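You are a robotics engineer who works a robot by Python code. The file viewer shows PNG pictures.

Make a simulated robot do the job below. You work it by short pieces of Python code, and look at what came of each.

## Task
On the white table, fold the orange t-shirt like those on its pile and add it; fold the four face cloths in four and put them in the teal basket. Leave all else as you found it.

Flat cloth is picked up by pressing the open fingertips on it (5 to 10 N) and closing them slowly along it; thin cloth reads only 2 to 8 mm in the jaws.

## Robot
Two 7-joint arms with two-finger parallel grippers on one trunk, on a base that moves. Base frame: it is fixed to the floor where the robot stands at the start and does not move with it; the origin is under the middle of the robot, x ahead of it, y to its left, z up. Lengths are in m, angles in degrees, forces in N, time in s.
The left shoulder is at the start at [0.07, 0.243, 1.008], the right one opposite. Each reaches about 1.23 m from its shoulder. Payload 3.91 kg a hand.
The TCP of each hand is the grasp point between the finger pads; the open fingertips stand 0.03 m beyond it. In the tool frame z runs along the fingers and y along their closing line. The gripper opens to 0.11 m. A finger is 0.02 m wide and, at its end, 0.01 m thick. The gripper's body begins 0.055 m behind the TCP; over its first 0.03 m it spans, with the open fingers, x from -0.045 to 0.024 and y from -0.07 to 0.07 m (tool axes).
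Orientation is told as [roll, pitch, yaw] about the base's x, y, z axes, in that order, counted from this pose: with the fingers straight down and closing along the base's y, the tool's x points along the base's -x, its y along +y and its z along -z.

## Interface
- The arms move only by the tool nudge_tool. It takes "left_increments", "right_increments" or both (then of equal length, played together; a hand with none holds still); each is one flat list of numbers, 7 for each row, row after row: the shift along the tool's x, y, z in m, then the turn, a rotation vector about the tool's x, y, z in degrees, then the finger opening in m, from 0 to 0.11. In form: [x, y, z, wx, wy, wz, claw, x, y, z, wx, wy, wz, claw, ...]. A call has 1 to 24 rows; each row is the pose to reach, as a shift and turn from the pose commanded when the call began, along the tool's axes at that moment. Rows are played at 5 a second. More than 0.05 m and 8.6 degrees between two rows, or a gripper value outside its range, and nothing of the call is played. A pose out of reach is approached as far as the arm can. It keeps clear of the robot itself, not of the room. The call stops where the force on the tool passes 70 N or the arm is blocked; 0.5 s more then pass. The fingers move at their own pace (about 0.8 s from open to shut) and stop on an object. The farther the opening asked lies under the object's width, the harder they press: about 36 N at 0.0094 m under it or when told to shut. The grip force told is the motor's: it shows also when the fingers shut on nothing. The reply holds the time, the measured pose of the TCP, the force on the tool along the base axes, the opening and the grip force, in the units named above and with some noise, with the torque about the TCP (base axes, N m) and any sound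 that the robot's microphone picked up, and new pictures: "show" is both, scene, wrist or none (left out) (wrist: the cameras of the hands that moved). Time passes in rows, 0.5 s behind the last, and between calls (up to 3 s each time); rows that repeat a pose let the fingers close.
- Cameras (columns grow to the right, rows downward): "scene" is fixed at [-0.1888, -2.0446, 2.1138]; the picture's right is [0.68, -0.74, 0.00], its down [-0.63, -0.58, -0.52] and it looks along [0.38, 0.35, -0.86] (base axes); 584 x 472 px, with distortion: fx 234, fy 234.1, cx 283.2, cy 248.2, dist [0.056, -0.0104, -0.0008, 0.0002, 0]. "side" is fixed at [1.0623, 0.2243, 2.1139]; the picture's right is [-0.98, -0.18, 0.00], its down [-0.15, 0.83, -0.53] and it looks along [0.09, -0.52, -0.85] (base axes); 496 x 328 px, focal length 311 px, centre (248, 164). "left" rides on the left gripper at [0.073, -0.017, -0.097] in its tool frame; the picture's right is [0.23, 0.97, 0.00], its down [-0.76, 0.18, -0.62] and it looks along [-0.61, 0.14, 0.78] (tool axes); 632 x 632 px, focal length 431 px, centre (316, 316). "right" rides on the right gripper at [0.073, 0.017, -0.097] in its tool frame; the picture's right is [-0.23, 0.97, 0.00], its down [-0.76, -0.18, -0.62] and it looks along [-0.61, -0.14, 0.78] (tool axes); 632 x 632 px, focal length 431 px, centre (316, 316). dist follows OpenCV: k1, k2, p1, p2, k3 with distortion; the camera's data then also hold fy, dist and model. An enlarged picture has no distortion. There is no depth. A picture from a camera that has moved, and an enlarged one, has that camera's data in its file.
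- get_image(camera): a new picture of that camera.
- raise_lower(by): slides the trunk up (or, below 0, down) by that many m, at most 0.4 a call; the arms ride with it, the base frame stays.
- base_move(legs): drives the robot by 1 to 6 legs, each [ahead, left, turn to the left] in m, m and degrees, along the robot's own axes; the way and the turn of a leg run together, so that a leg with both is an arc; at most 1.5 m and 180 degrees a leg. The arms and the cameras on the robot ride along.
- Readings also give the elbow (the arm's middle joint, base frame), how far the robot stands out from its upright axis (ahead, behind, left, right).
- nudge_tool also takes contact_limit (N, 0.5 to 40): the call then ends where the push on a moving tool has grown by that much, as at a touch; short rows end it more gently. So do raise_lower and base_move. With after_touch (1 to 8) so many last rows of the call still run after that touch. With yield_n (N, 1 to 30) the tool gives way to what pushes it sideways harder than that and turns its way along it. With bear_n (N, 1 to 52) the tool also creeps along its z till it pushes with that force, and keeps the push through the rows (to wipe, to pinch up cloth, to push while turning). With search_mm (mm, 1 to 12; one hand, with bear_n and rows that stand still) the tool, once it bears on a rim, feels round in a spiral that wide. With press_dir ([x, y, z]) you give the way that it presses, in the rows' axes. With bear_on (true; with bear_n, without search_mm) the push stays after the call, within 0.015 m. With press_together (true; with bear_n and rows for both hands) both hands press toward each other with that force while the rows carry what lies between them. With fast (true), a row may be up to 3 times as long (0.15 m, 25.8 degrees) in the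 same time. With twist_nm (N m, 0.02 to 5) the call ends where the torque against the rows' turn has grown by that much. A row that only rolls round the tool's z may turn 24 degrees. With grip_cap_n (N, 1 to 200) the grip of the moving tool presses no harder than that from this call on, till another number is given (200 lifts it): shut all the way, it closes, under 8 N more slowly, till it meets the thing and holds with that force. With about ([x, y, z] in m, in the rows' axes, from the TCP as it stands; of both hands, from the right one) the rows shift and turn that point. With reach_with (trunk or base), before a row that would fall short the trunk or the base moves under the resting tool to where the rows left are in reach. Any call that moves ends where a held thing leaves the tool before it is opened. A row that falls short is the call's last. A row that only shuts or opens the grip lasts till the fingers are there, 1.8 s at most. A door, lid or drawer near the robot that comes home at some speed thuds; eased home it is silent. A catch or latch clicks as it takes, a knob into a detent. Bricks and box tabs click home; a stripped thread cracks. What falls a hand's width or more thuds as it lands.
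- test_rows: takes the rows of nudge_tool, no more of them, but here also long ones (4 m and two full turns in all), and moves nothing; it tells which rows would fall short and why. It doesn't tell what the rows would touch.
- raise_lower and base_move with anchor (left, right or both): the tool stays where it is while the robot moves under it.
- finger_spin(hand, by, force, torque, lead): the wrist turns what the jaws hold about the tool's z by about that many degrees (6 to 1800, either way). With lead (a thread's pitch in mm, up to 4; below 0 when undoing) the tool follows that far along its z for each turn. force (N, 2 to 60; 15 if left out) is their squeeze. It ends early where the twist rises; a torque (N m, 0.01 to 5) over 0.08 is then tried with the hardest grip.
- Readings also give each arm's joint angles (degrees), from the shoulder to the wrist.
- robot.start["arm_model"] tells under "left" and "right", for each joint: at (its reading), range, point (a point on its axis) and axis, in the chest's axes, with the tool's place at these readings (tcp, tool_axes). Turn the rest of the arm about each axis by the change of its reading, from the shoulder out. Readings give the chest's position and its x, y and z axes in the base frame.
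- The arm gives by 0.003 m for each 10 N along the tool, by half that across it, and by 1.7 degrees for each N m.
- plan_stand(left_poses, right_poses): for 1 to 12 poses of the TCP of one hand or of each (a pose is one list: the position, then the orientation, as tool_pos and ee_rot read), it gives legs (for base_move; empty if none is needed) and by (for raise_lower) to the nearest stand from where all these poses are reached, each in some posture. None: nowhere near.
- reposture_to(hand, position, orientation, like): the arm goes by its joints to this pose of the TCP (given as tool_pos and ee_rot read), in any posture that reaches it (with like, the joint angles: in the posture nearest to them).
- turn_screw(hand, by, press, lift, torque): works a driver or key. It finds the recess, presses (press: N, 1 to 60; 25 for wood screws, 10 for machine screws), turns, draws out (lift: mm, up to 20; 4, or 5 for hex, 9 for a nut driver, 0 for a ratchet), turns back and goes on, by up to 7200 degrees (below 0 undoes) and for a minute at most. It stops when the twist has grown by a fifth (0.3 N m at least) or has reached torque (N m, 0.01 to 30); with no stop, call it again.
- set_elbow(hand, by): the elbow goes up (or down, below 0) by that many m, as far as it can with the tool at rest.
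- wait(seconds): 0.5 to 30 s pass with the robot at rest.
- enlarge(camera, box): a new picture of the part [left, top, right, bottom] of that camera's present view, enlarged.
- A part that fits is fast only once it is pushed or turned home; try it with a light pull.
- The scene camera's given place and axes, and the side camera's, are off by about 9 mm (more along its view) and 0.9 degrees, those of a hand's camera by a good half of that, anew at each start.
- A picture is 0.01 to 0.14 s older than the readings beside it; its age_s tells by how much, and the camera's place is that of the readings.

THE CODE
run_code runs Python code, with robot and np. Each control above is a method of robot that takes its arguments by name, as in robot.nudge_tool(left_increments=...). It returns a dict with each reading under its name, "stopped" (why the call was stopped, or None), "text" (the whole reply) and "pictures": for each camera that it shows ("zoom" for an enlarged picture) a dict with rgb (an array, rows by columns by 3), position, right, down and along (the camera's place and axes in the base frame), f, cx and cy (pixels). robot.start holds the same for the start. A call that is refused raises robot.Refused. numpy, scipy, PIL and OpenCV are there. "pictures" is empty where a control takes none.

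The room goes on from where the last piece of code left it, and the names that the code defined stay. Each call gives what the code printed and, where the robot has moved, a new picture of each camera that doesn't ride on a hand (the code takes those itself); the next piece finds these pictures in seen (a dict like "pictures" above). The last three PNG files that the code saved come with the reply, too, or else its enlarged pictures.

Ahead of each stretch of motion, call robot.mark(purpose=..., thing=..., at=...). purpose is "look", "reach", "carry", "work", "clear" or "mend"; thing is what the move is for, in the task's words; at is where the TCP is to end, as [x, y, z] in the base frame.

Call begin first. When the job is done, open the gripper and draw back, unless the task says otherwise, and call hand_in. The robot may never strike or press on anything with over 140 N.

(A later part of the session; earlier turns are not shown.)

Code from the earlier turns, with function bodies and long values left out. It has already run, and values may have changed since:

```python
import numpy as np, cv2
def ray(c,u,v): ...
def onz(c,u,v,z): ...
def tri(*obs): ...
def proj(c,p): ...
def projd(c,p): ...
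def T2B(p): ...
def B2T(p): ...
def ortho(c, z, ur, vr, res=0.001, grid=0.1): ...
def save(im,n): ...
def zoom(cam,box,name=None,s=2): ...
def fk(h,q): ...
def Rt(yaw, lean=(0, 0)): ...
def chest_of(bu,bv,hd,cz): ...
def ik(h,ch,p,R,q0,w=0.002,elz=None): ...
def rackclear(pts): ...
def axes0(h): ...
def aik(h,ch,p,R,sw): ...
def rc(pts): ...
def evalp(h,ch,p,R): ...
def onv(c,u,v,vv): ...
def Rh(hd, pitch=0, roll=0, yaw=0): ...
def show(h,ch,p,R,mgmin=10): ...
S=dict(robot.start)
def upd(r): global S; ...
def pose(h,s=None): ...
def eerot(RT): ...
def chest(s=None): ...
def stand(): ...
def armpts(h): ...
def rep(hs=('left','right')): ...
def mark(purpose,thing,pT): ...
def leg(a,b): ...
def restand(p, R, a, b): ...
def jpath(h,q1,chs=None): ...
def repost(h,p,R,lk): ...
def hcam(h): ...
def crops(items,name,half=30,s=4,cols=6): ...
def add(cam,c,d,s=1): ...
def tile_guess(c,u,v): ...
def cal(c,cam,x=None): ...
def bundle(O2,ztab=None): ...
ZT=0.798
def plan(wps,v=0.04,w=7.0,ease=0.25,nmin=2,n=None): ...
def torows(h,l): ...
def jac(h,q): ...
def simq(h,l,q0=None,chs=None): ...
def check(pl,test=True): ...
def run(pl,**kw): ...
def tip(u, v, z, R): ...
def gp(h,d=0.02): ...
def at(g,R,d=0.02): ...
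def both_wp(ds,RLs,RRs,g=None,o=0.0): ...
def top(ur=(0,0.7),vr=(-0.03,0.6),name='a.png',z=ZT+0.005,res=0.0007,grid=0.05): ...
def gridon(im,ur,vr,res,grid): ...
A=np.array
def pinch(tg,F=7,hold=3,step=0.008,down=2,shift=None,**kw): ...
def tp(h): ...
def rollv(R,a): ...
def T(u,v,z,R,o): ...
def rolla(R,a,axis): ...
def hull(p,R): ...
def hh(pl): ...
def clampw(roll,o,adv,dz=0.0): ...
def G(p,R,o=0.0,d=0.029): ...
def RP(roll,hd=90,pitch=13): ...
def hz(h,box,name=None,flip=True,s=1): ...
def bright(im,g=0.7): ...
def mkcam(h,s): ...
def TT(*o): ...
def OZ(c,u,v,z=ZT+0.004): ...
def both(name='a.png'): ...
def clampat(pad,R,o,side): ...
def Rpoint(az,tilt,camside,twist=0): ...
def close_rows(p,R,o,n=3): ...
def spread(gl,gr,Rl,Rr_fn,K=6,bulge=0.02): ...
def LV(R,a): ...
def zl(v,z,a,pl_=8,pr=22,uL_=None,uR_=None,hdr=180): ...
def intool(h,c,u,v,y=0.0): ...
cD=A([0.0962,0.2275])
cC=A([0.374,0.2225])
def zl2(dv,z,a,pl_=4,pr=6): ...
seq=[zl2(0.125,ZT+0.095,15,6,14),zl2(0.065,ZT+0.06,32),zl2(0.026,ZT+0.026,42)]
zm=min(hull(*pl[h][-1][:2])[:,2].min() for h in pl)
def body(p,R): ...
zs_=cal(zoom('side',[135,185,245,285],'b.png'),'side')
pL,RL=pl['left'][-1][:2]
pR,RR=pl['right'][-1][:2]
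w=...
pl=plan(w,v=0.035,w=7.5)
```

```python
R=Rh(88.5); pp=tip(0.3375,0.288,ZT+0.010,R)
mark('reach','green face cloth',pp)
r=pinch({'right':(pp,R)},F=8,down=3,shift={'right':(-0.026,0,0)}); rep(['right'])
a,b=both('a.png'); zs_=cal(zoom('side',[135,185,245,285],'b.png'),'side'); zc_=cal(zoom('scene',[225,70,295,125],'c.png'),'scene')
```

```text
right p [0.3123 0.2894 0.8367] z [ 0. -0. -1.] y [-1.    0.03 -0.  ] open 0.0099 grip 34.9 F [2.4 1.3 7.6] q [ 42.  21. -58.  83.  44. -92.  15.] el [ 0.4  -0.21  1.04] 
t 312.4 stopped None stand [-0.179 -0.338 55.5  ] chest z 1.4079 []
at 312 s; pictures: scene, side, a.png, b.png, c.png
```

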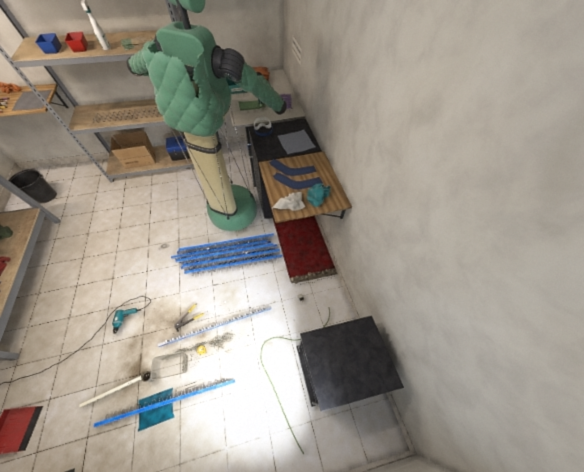

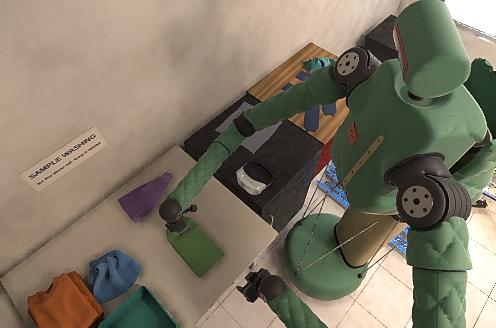

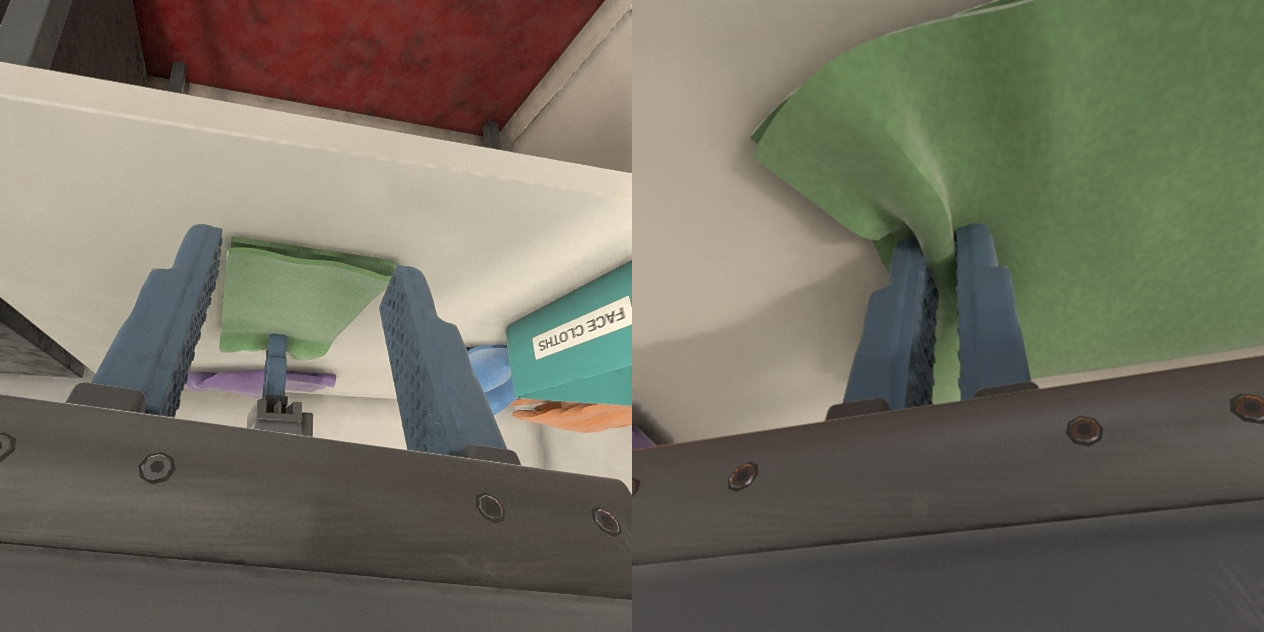

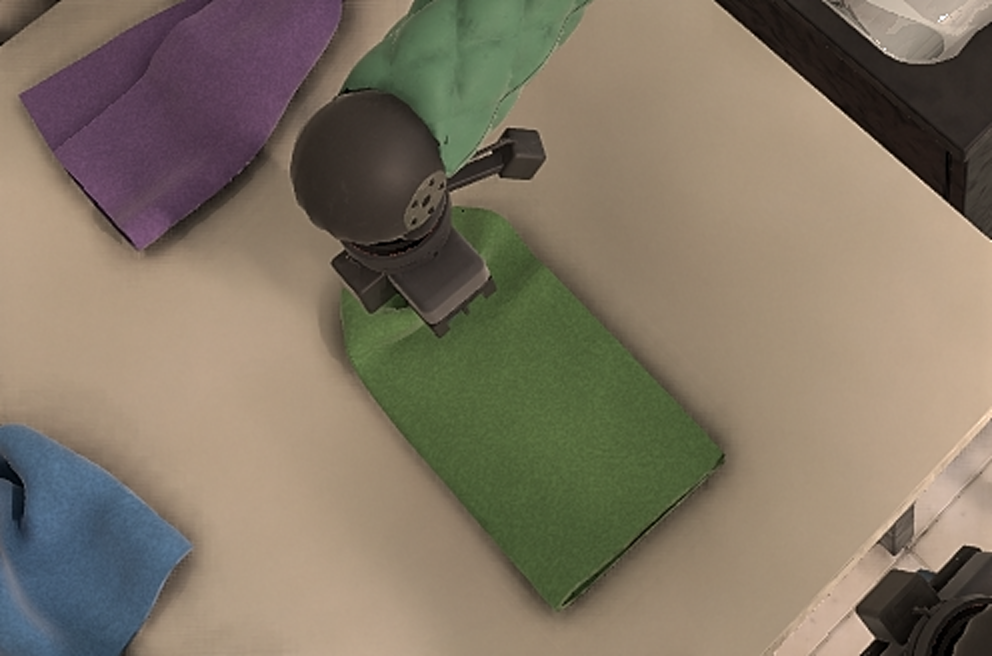

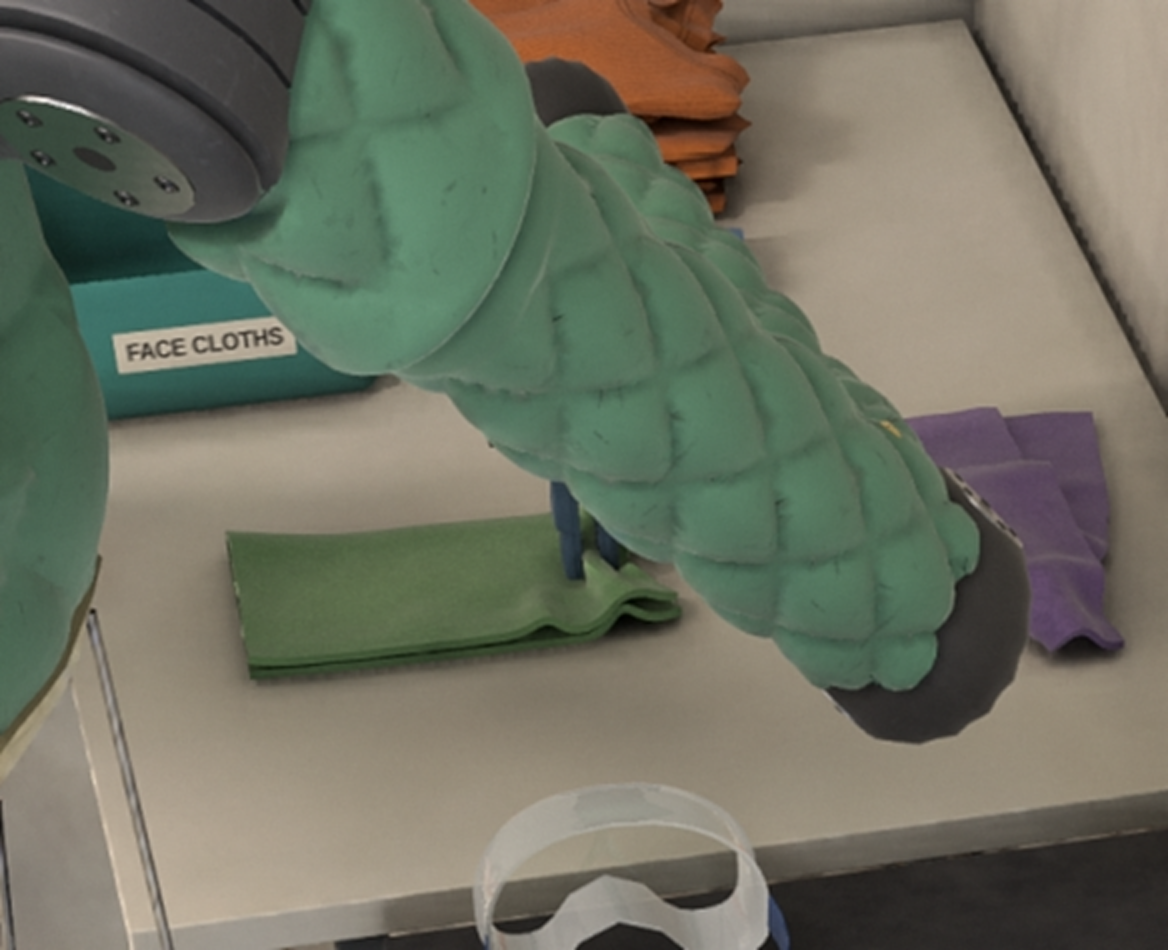

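```python
R0=Rh(88.5)
w={'right':[G((0.295,0.289,ZT+0.035),rollv(R0,3)),G((0.262,0.290,ZT+0.066),rollv(R0,0)),G((0.222,0.291,ZT+0.08),rollv(R0,-10))]}
pl=plan(w,v=0.018); check(pl,False)
mark('work','green face cloth',pl['right'][-1][0])
run(pl); rep(['right'])
a,b=both('a.png'); zs_=cal(zoom('side',[135,185,245,285],'b.png'),'side'); zc_=cal(zoom('scene',[225,70,295,125],'c.png'),'scene')
```

```text
right 9 rows; qend [  44.   17.  -63.   91.   37. -103.   26.] margin [108.  40.  84.  53. 117.  12. 146.] err 0.000 el end [ 0.38 -0.17  1.05] el zmin 1.04 umax 0.39 
right p [0.2172 0.2894 0.9027] z [ 0.17 -0.   -0.99] y [-0.99  0.02 -0.17] open 0.009 grip 32.5 F [ 0.   0.1 -0.4] q [  44.   17.  -62.   93.   37. -103.   26.] el [ 0.38 -0.17  1.04] 
t 315.4 stopped None stand [-0.179 -0.338 55.5  ] chest z 1.4078 []
at 315 s; pictures: scene, side, a.png, b.png, c.png
```

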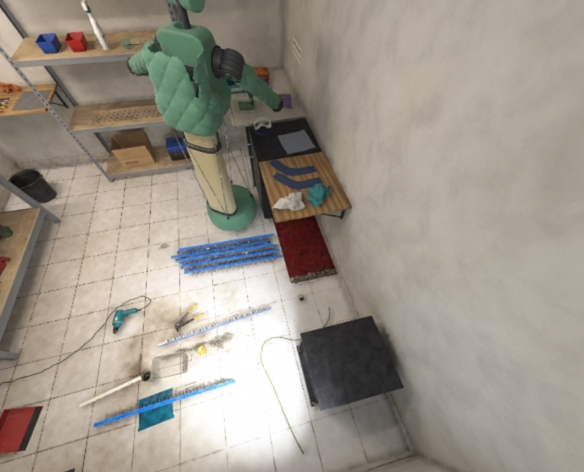

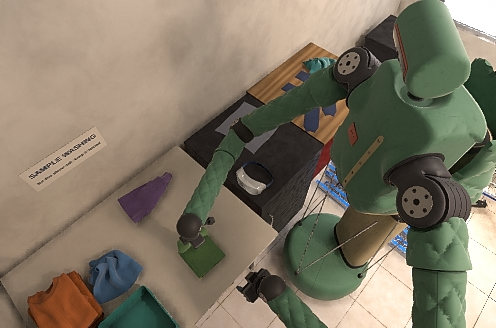

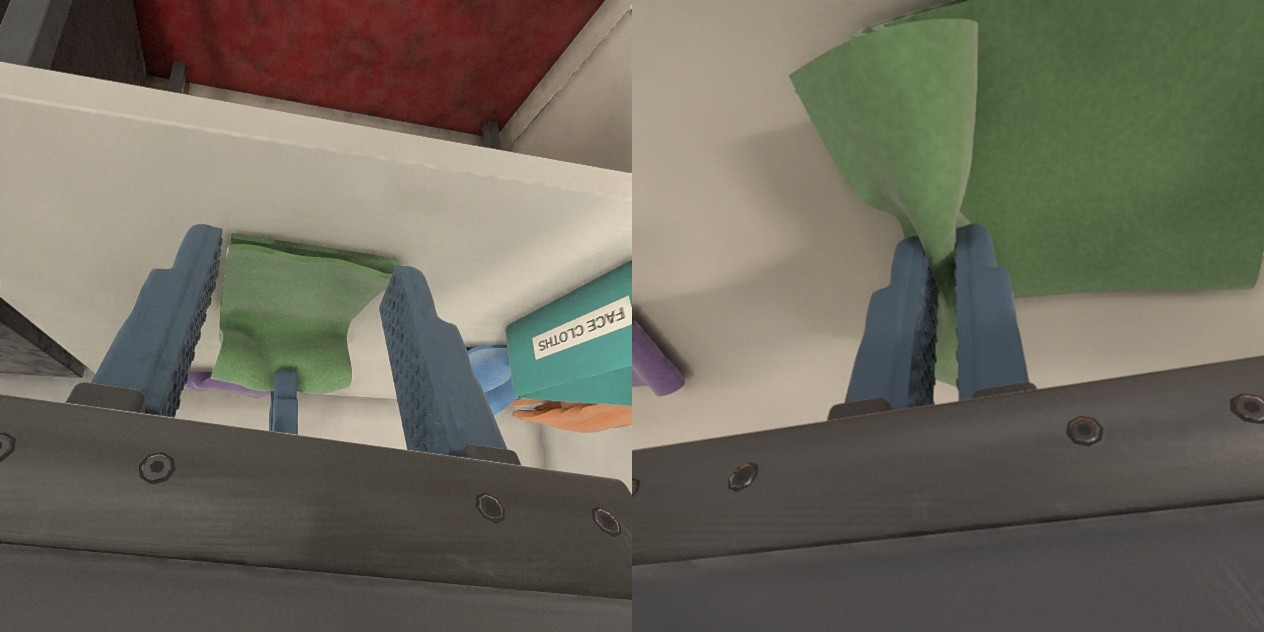

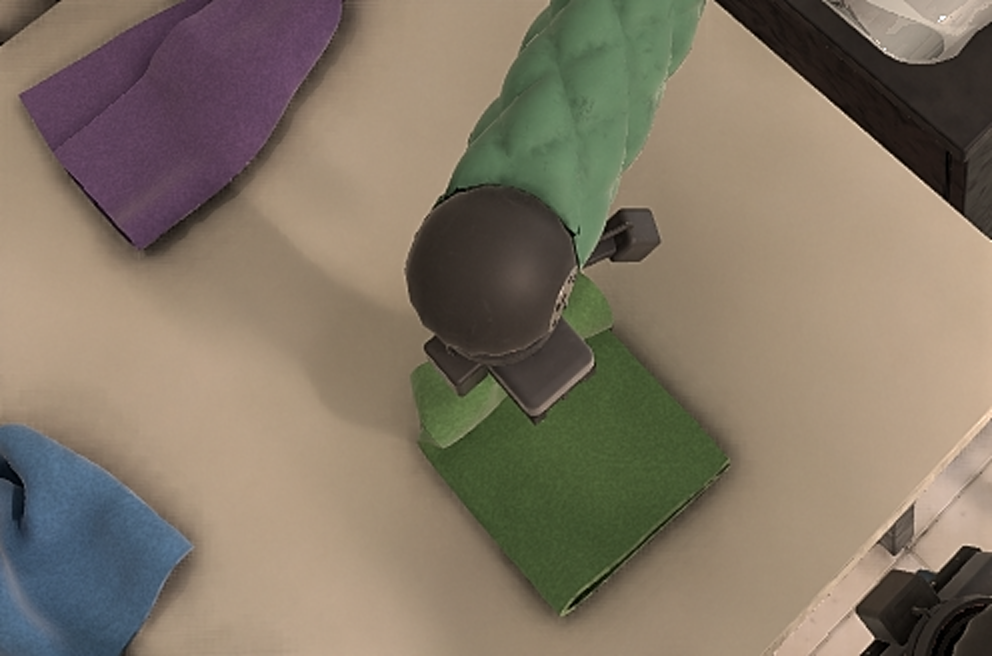

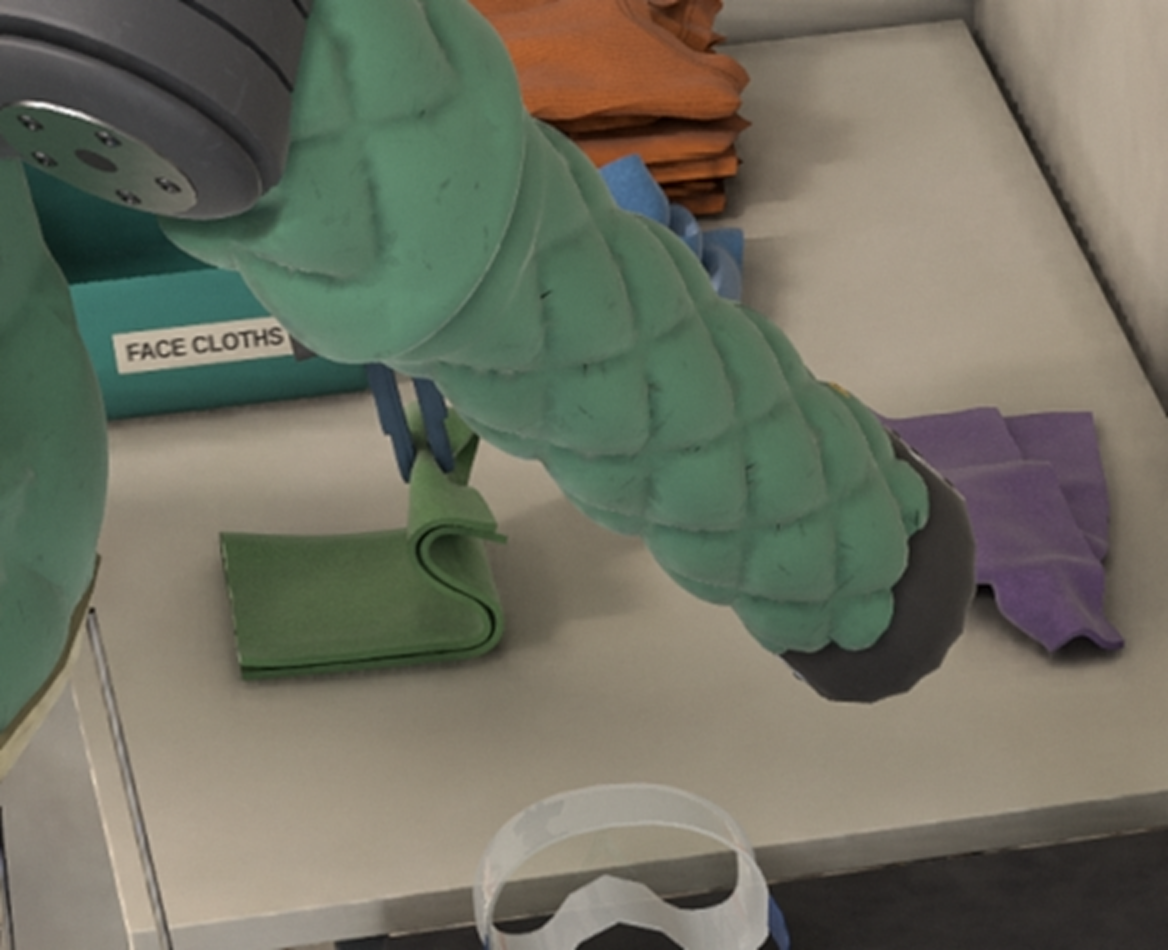

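```python
print(OZ(zs_,563/2,617/2,ZT+0.008),OZ(zs_,730/2,463/2,ZT+0.005))
for ln,pt in ((35,0),(35,10),(28,8)):
    Rf=rollv(Rh(88.5,pt),-ln)
    w={'right':[G((0.19,0.293,ZT+0.065),rollv(Rh(88.5,pt*.6),-(10+ln)/2)),G((0.164,0.294,ZT+0.038),Rf)]}
    pl=plan(w,v=0.016,w=5); check(pl); print(hh(pl).min())
```

```text
[0.1    0.3654 0.806 ] [0.096  0.2276 0.803 ]
right 7 rows; qend [  46.    9.  -78.   87.   18. -111.   34.] margin [110.  32.  69.  52. 128.   4. 138.] err 0.000 el end [ 0.33 -0.12  1.04] el zmin 1.04 umax 0.37 
every row is in reach
0.023
right 8 rows; qend [  45.   12.  -79.   92.   12. -104.   34.] margin [110.  35.  68.  50. 128.  11. 138.] err 0.000 el end [ 0.34 -0.14  1.04] el zmin 1.04 umax 0.37 
every row is in reach
0.025
right 7 rows; qend [  44.   13.  -75.   92.   18. -102.   33.] margin [110.  36.  72.  50. 128.  12. 139.] err 0.000 el end [ 0.34 -0.15  1.03] el zmin 1.03 umax 0.37 
every row is in reach
0.039
at 315 s; pictures: scene, side
```

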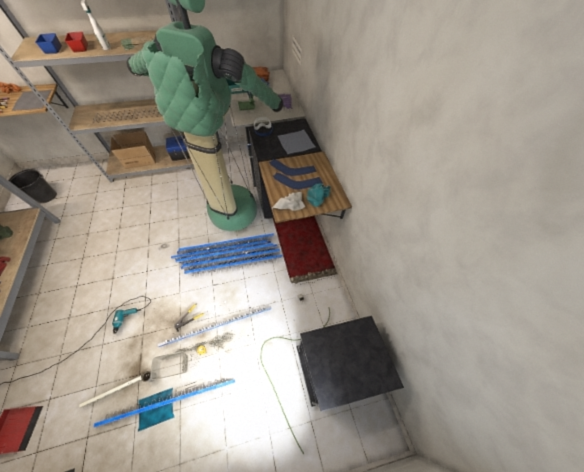

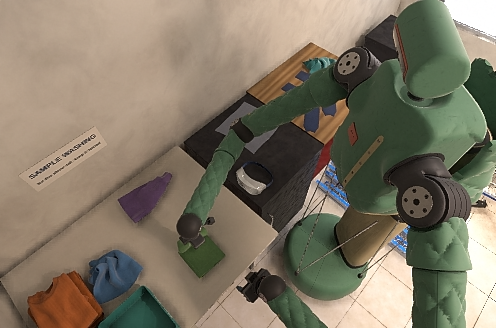

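```python
ln,pt=33,4
Rf=rollv(Rh(88.5,pt),-ln)
w={'right':[G((0.19,0.293,ZT+0.065),rollv(Rh(88.5,pt*.6),-(10+ln)/2)),G((0.164,0.294,ZT+0.038),Rf)],
   'left':[G((-0.09,0.275,0.895),LV(Rh(0,30),5),0.07),G((-0.125,0.285,0.89),LV(Rh(0,30),5),0.08)]}
pl=plan(w,v=0.016,w=5); check(pl,False); print(hh(pl).min())
mark('work','green face cloth',pl['right'][-1][0])
run(pl); rep()
a,b=both('a.png'); zs_=cal(zoom('side',[150,200,240,280],'b.png'),'side'); zc_=cal(zoom('scene',[225,80,275,120],'c.png'),'scene')
```

```text
right 7 rows; qend [  45.   11.  -77.   89.   17. -107.   34.] margin [110.  34.  70.  52. 128.   8. 138.] err 0.000 el end [ 0.33 -0.13  1.04] el zmin 1.04 umax 0.37 
left 7 rows; qend [ 27.  74. -64. 127.  49. -43.   2.] margin [ 93.  73.  83.  16. 115.  64. 165.] err 0.000 el end [-0.7   0.24  1.25] el zmin 1.19 umax -0.66 clr 0.20
0.097
left p [-0.139   0.2835  0.9146] z [ 0.5   0.08 -0.86] y [0.01 1.   0.09] open 0.0787 grip 0.0 F [-0.1  0.9 -0.5] q [ 26.  74. -64. 128.  48. -42.   2.] el [-0.71  0.23  1.25] clr 0.21
right p [0.1484 0.2916 0.8601] z [ 0.55  0.07 -0.83] y [-0.84  0.03 -0.55] open 0.0087 grip 30.9 F [ 0.3 -0.1 -0.8] q [  46.   11.  -78.   91.   17. -108.   35.] el [ 0.34 -0.13  1.04] 
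t 317.1 stopped None stand [-0.179 -0.338 55.4  ] chest z 1.4081 []
at 317 s; pictures: scene, side, a.png, b.png, c.png
```

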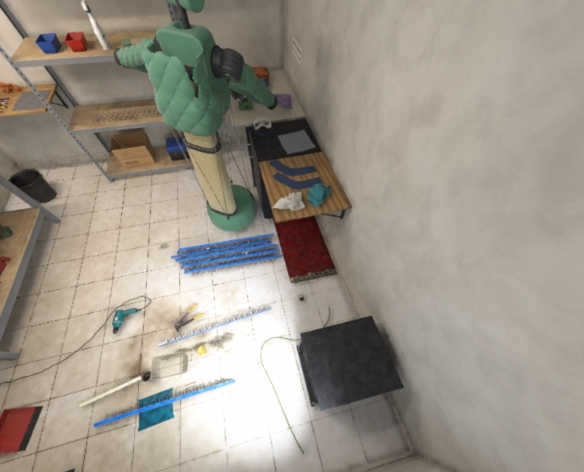

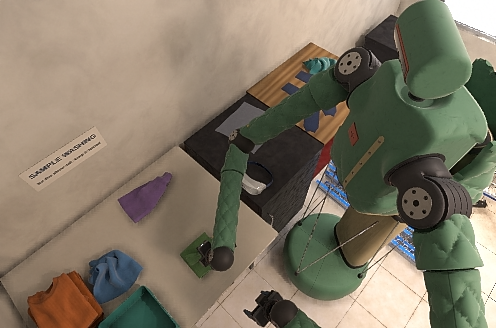

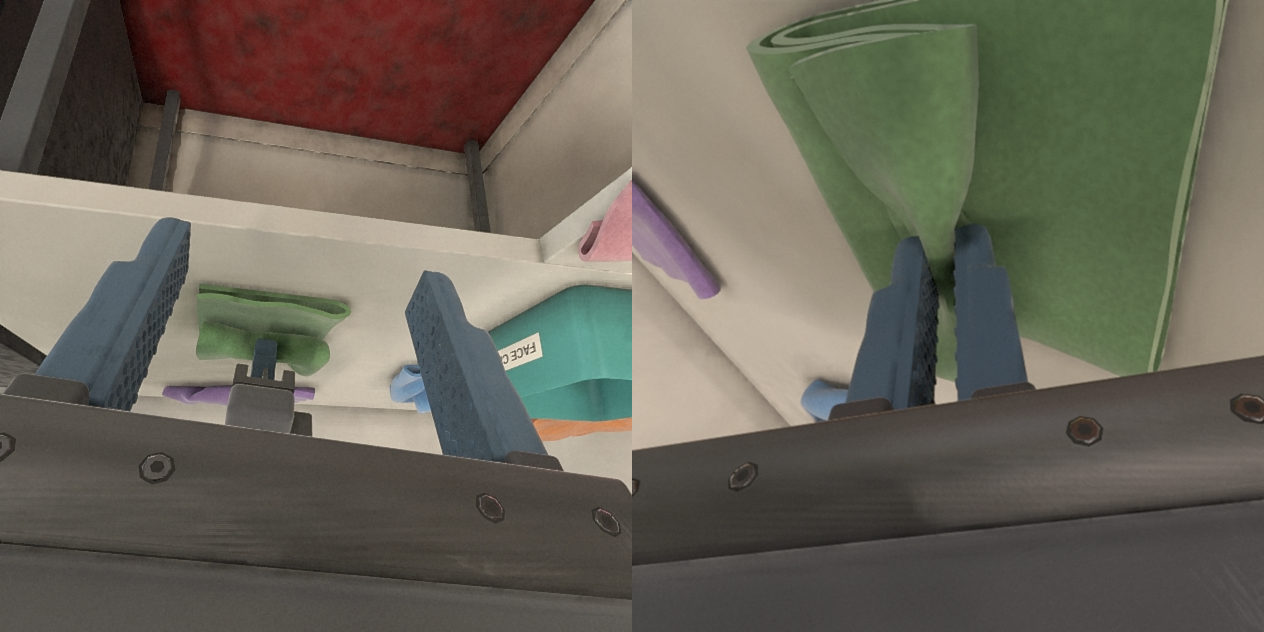

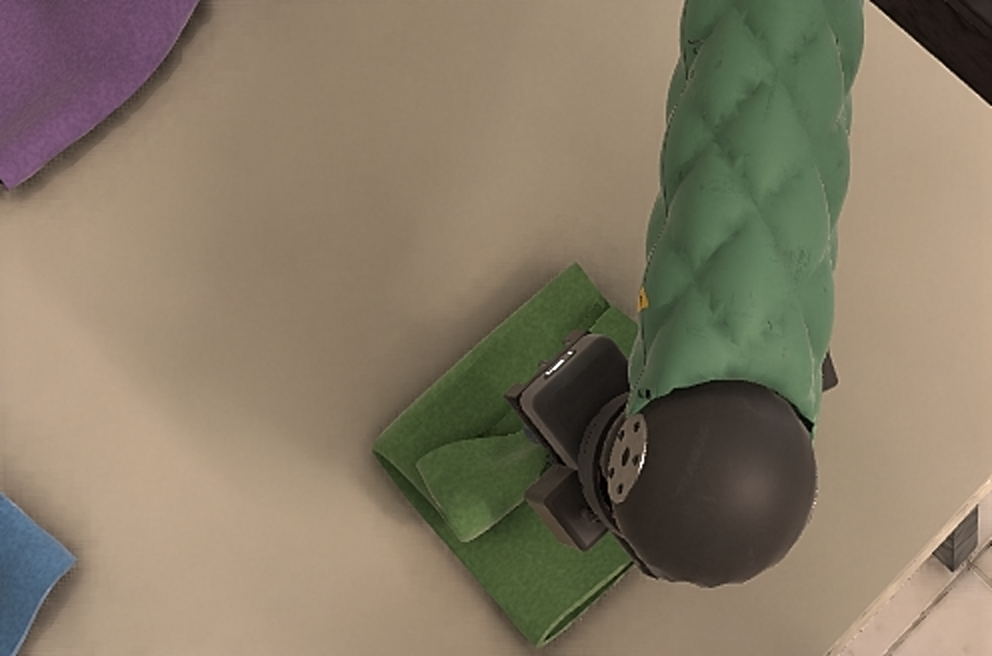

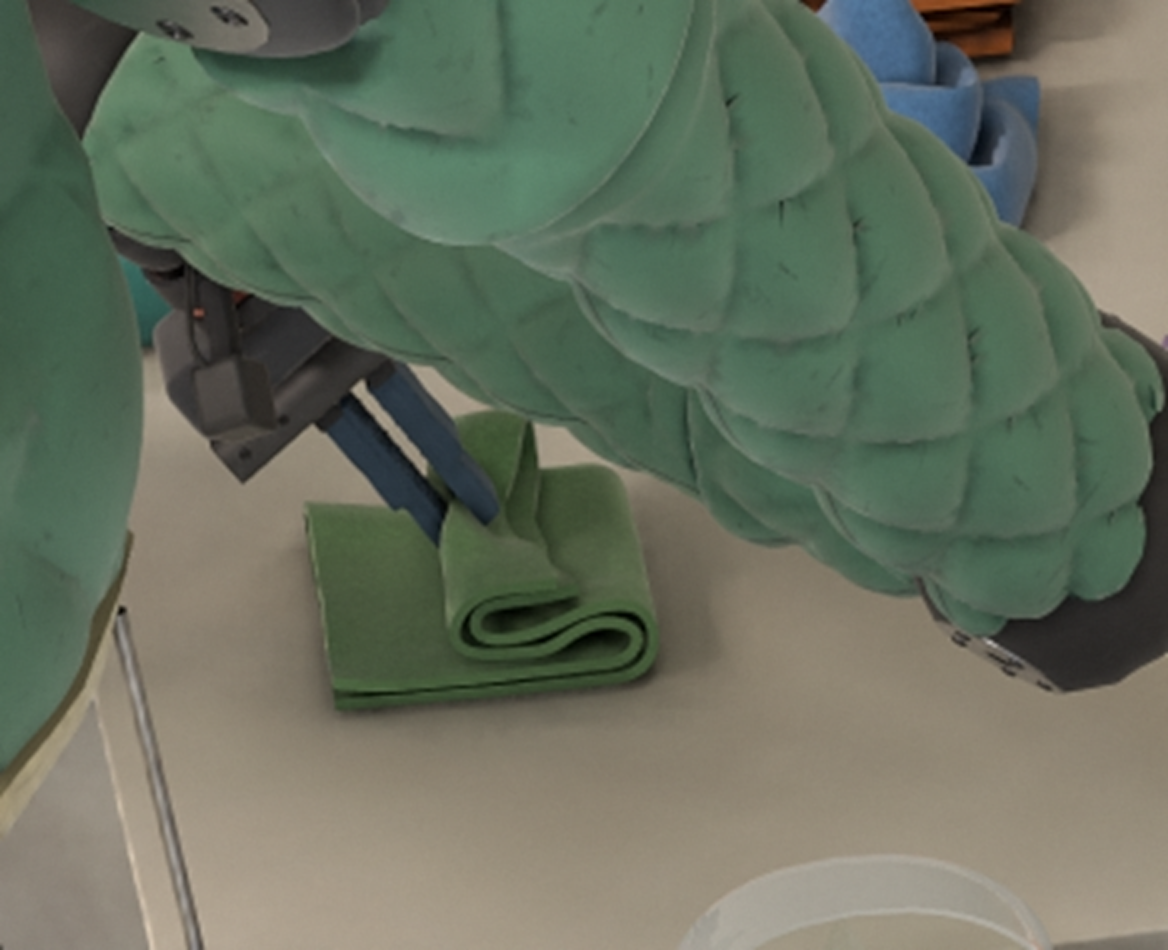

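```python
print(OZ(zs_,577/2,263/2,ZT+0.016),OZ(zs_,375/2,450/2,ZT+0.016),OZ(zs_,542/2,646/2,ZT+0.008))
p,R=pl['right'][-1][:2]; yo=R[:,1]*np.sign(R[0,1]); zt=R[:,2]
w={'right':[(p+yo*0.010,R,0.034),(p+yo*0.022,R,0.064)]}
pl=plan(w,n=3); pl['right']+=[pl['right'][-1]]
mark('clear','green face cloth',pl['right'][-1][0])
run(pl); rep(['right'])
a,b=both('a.png'); zs_=cal(zoom('side',[150,200,240,280],'b.png'),'side'); zc_=cal(zoom('scene',[225,80,275,120],'c.png'),'scene')
```

```text
[0.2327 0.2222 0.814 ] [0.2317 0.3604 0.814 ] [0.0997 0.3635 0.806 ]
right p [0.1667 0.2917 0.8717] z [ 0.54  0.07 -0.84] y [-0.84  0.03 -0.54] open 0.0639 grip 0.0 F [ 0.2 -0.1 -1. ] q [  46.   12.  -77.   92.   18. -108.   34.] el [ 0.35 -0.13  1.05] 
t 318.2 stopped None stand [-0.179 -0.338 55.5  ] chest z 1.4081 []
at 318 s; pictures: scene, side, a.png, b.png, c.png
```

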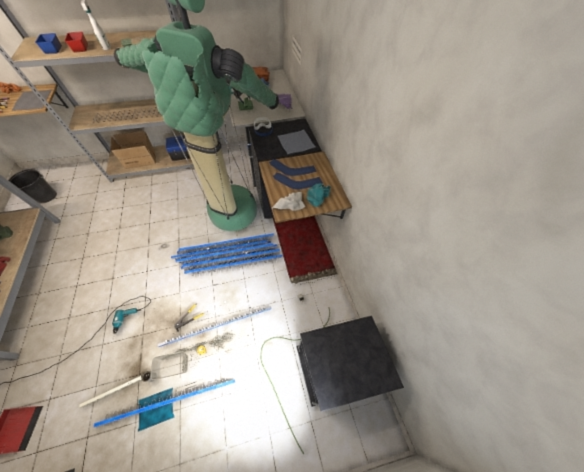

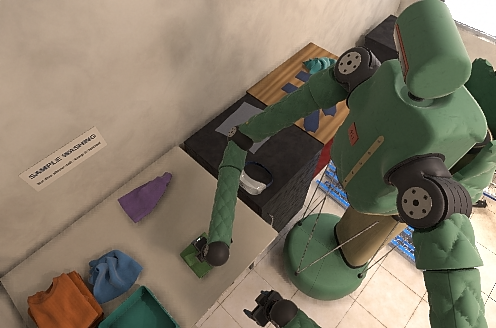

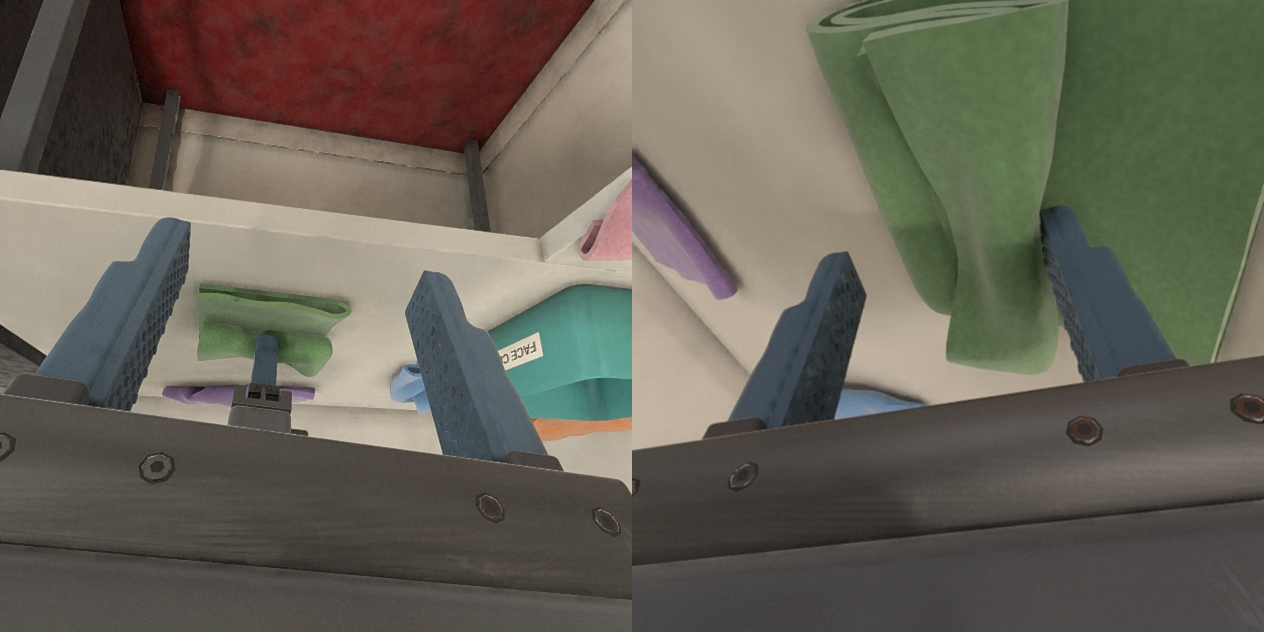

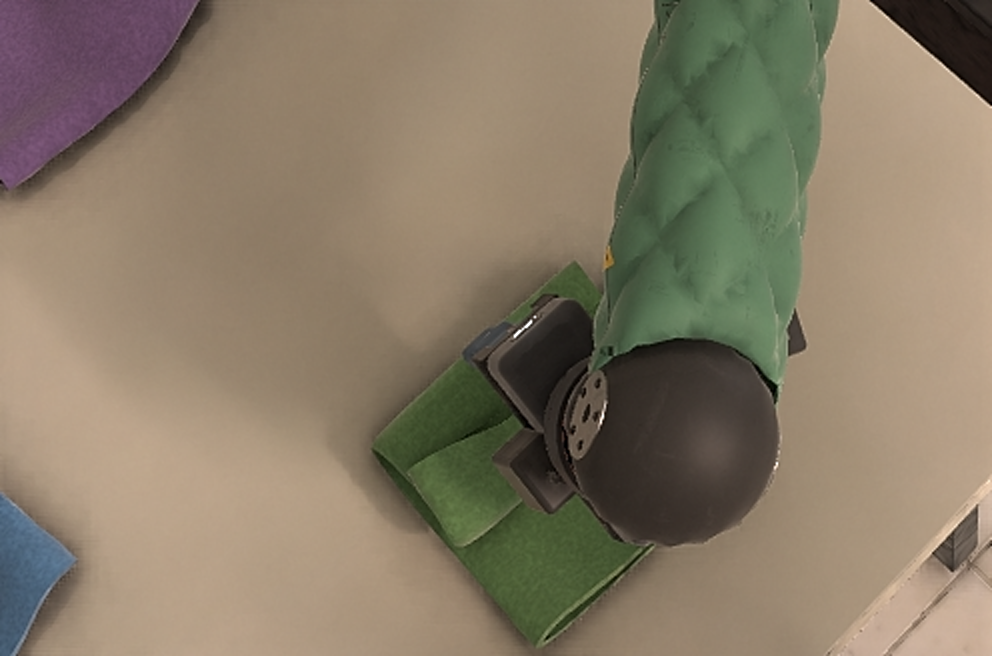

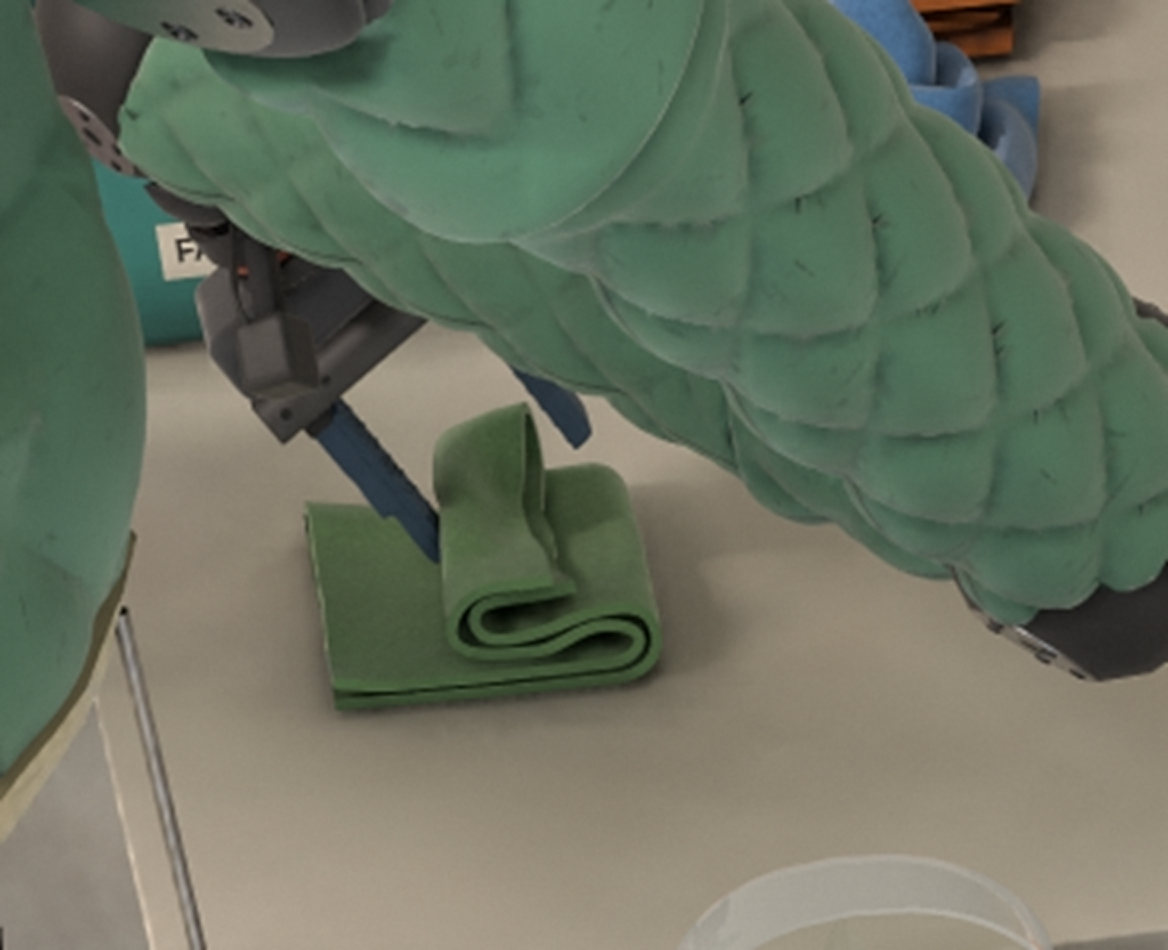

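```python
print(TT((zs_,410/2,470/2),(zc_,525/2,405/2)), OZ(zs_,410/2,470/2,ZT+0.045))
def outer(u,z,ln,o,v=0.294):
    R=rollv(Rh(88.5,4),-ln); yo=R[:,1]*np.sign(R[0,1]); return G(A([u,v,z])-yo*o/2,R,o)
w={'right':[outer(0.212,ZT+0.045,14,0.075),outer(0.206,ZT+0.031,3,0.085),outer(0.17,ZT+0.030,3,0.085),outer(0.135,ZT+0.034,3,0.085),outer(0.115,ZT+0.06,3,0.085)]}
pl=plan(w,v=0.014,w=6); check(pl,False); print(hh(pl).min())
mark('mend','green face cloth',pl['right'][-1][0])
run(pl); rep(['right'])
a,b=both('a.png'); zs_=cal(zoom('side',[150,200,240,280],'b.png'),'side'); zc_=cal(zoom('scene',[225,80,275,120],'c.png'),'scene')
```

```text
(array([0.1981, 0.3562, 0.8469]), [0.0014, 0.0014]) [0.2009 0.3561 0.843 ]
right 16 rows; qend [ 40.  10. -65.  94.  36. -99.  33.] margin [105.  33.  71.  50. 127.   9. 139.] err 0.000 el end [ 0.31 -0.15  1.01] el zmin 1.00 umax 0.35 
0.112
right p [0.0706 0.2935 0.8851] z [ 0.06  0.07 -1.  ] y [-1.    0.03 -0.06] open 0.0849 grip 0.0 F [-0.2  0.6 -0.2] q [  39.   10.  -65.   95.   34. -100.   34.] el [ 0.31 -0.15  1.01] 
t 321.9 stopped None stand [-0.179 -0.338 55.5  ] chest z 1.4081 []
at 322 s; pictures: scene, side, a.png, b.png, c.png
```

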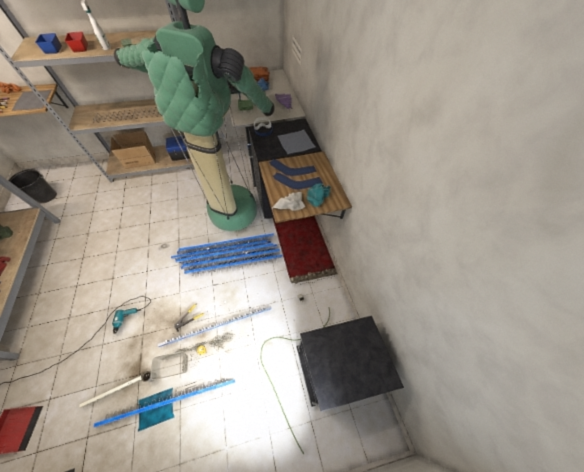

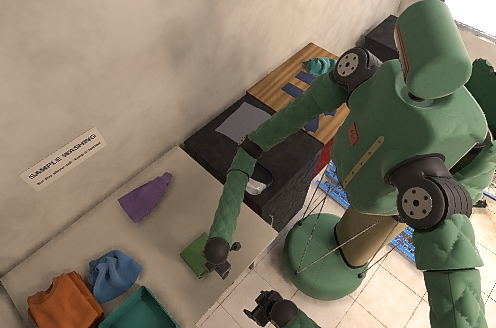

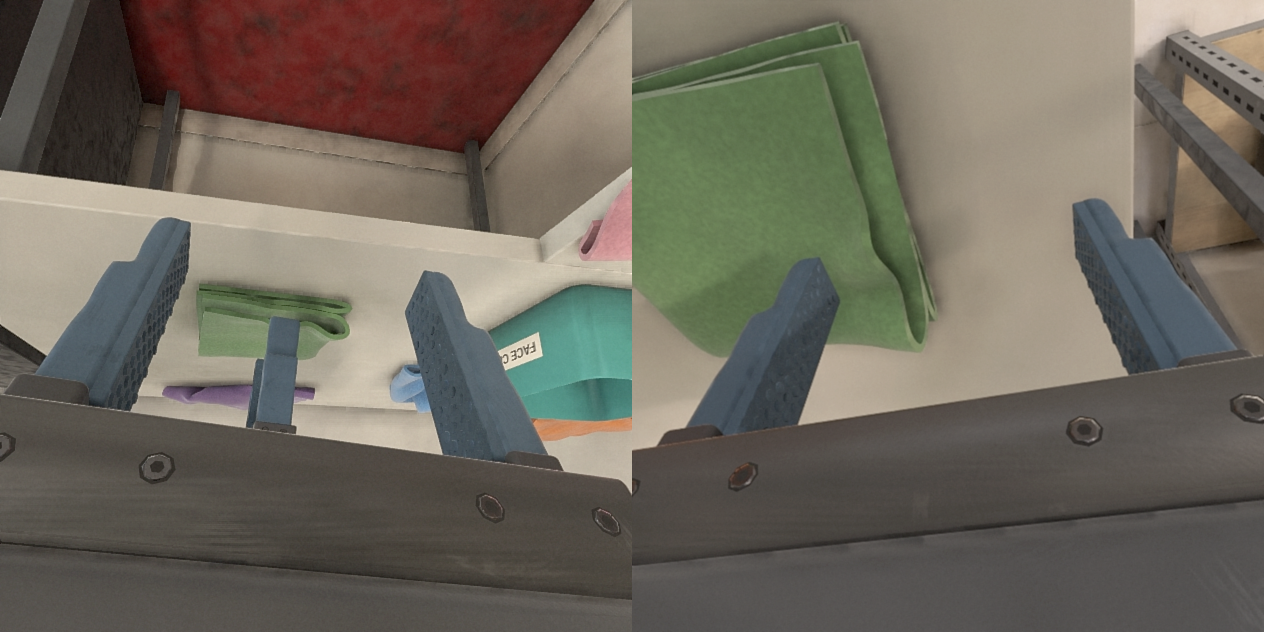

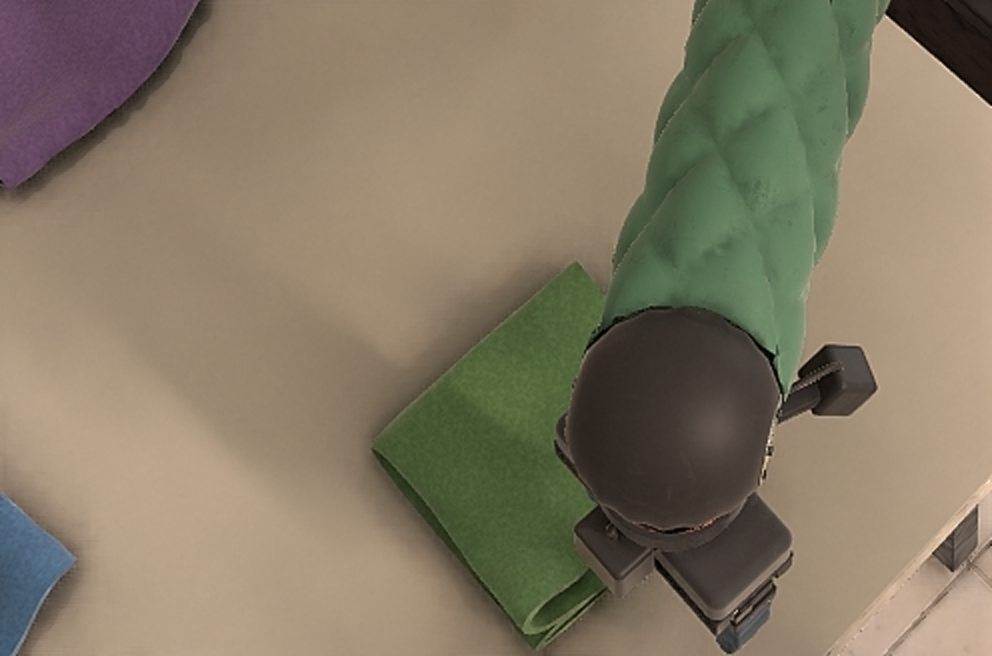

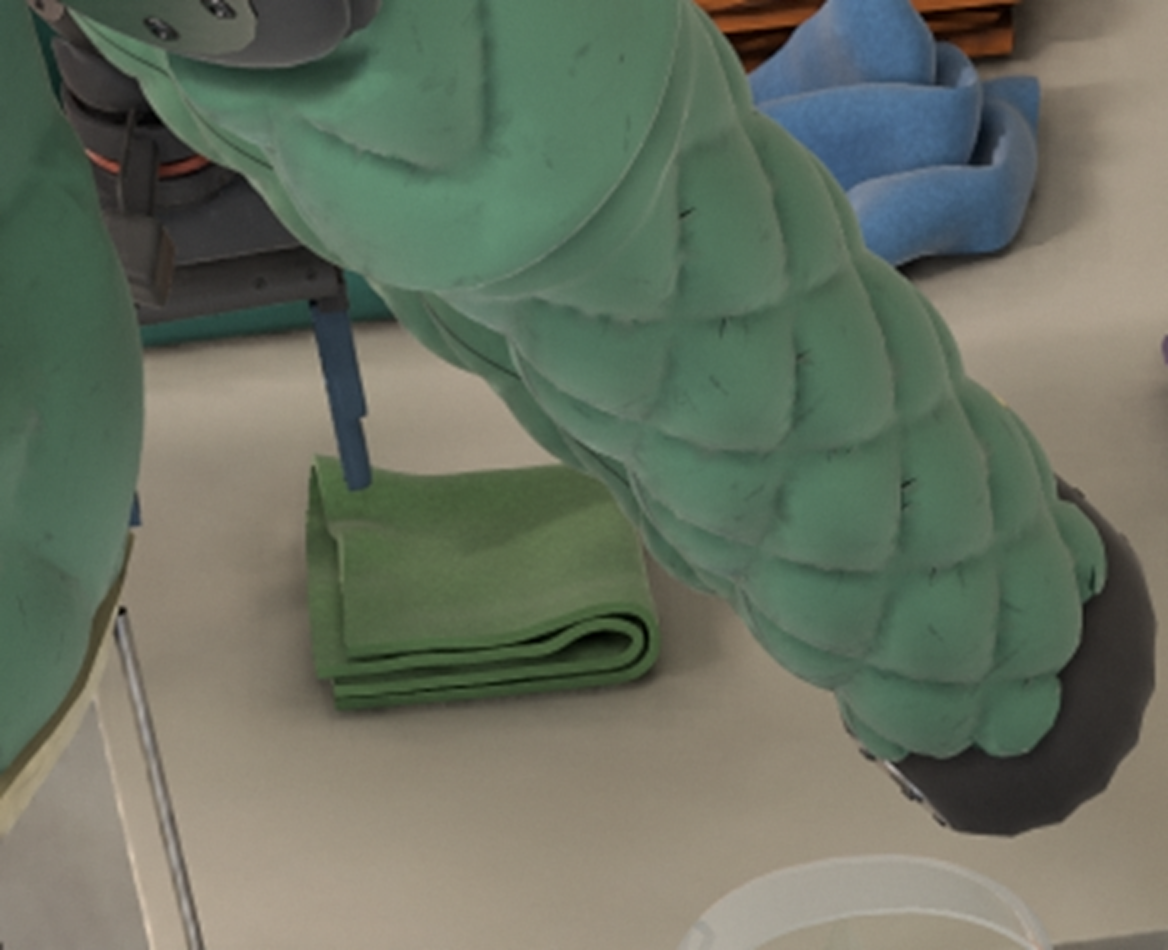

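```python
t_=top((0.44,0.70),(0.10,0.46),'a.png',z=ZT+0.008,res=0.0004)
zp=cal(zoom('side',[140,165,180,195],'b.png'),'side')
zq=cal(zoom('scene',[270,88,297,113],'c.png'),'scene')
print(S['chest position'], armpts('left')[1], armpts('right')[1])
```

```text
[0.7009, -0.4355, 1.4081] [-0.3434 -0.1336  1.4075] [ 0.0555 -0.4094  1.4104]
at 322 s; pictures: a.png, b.png, c.png
```

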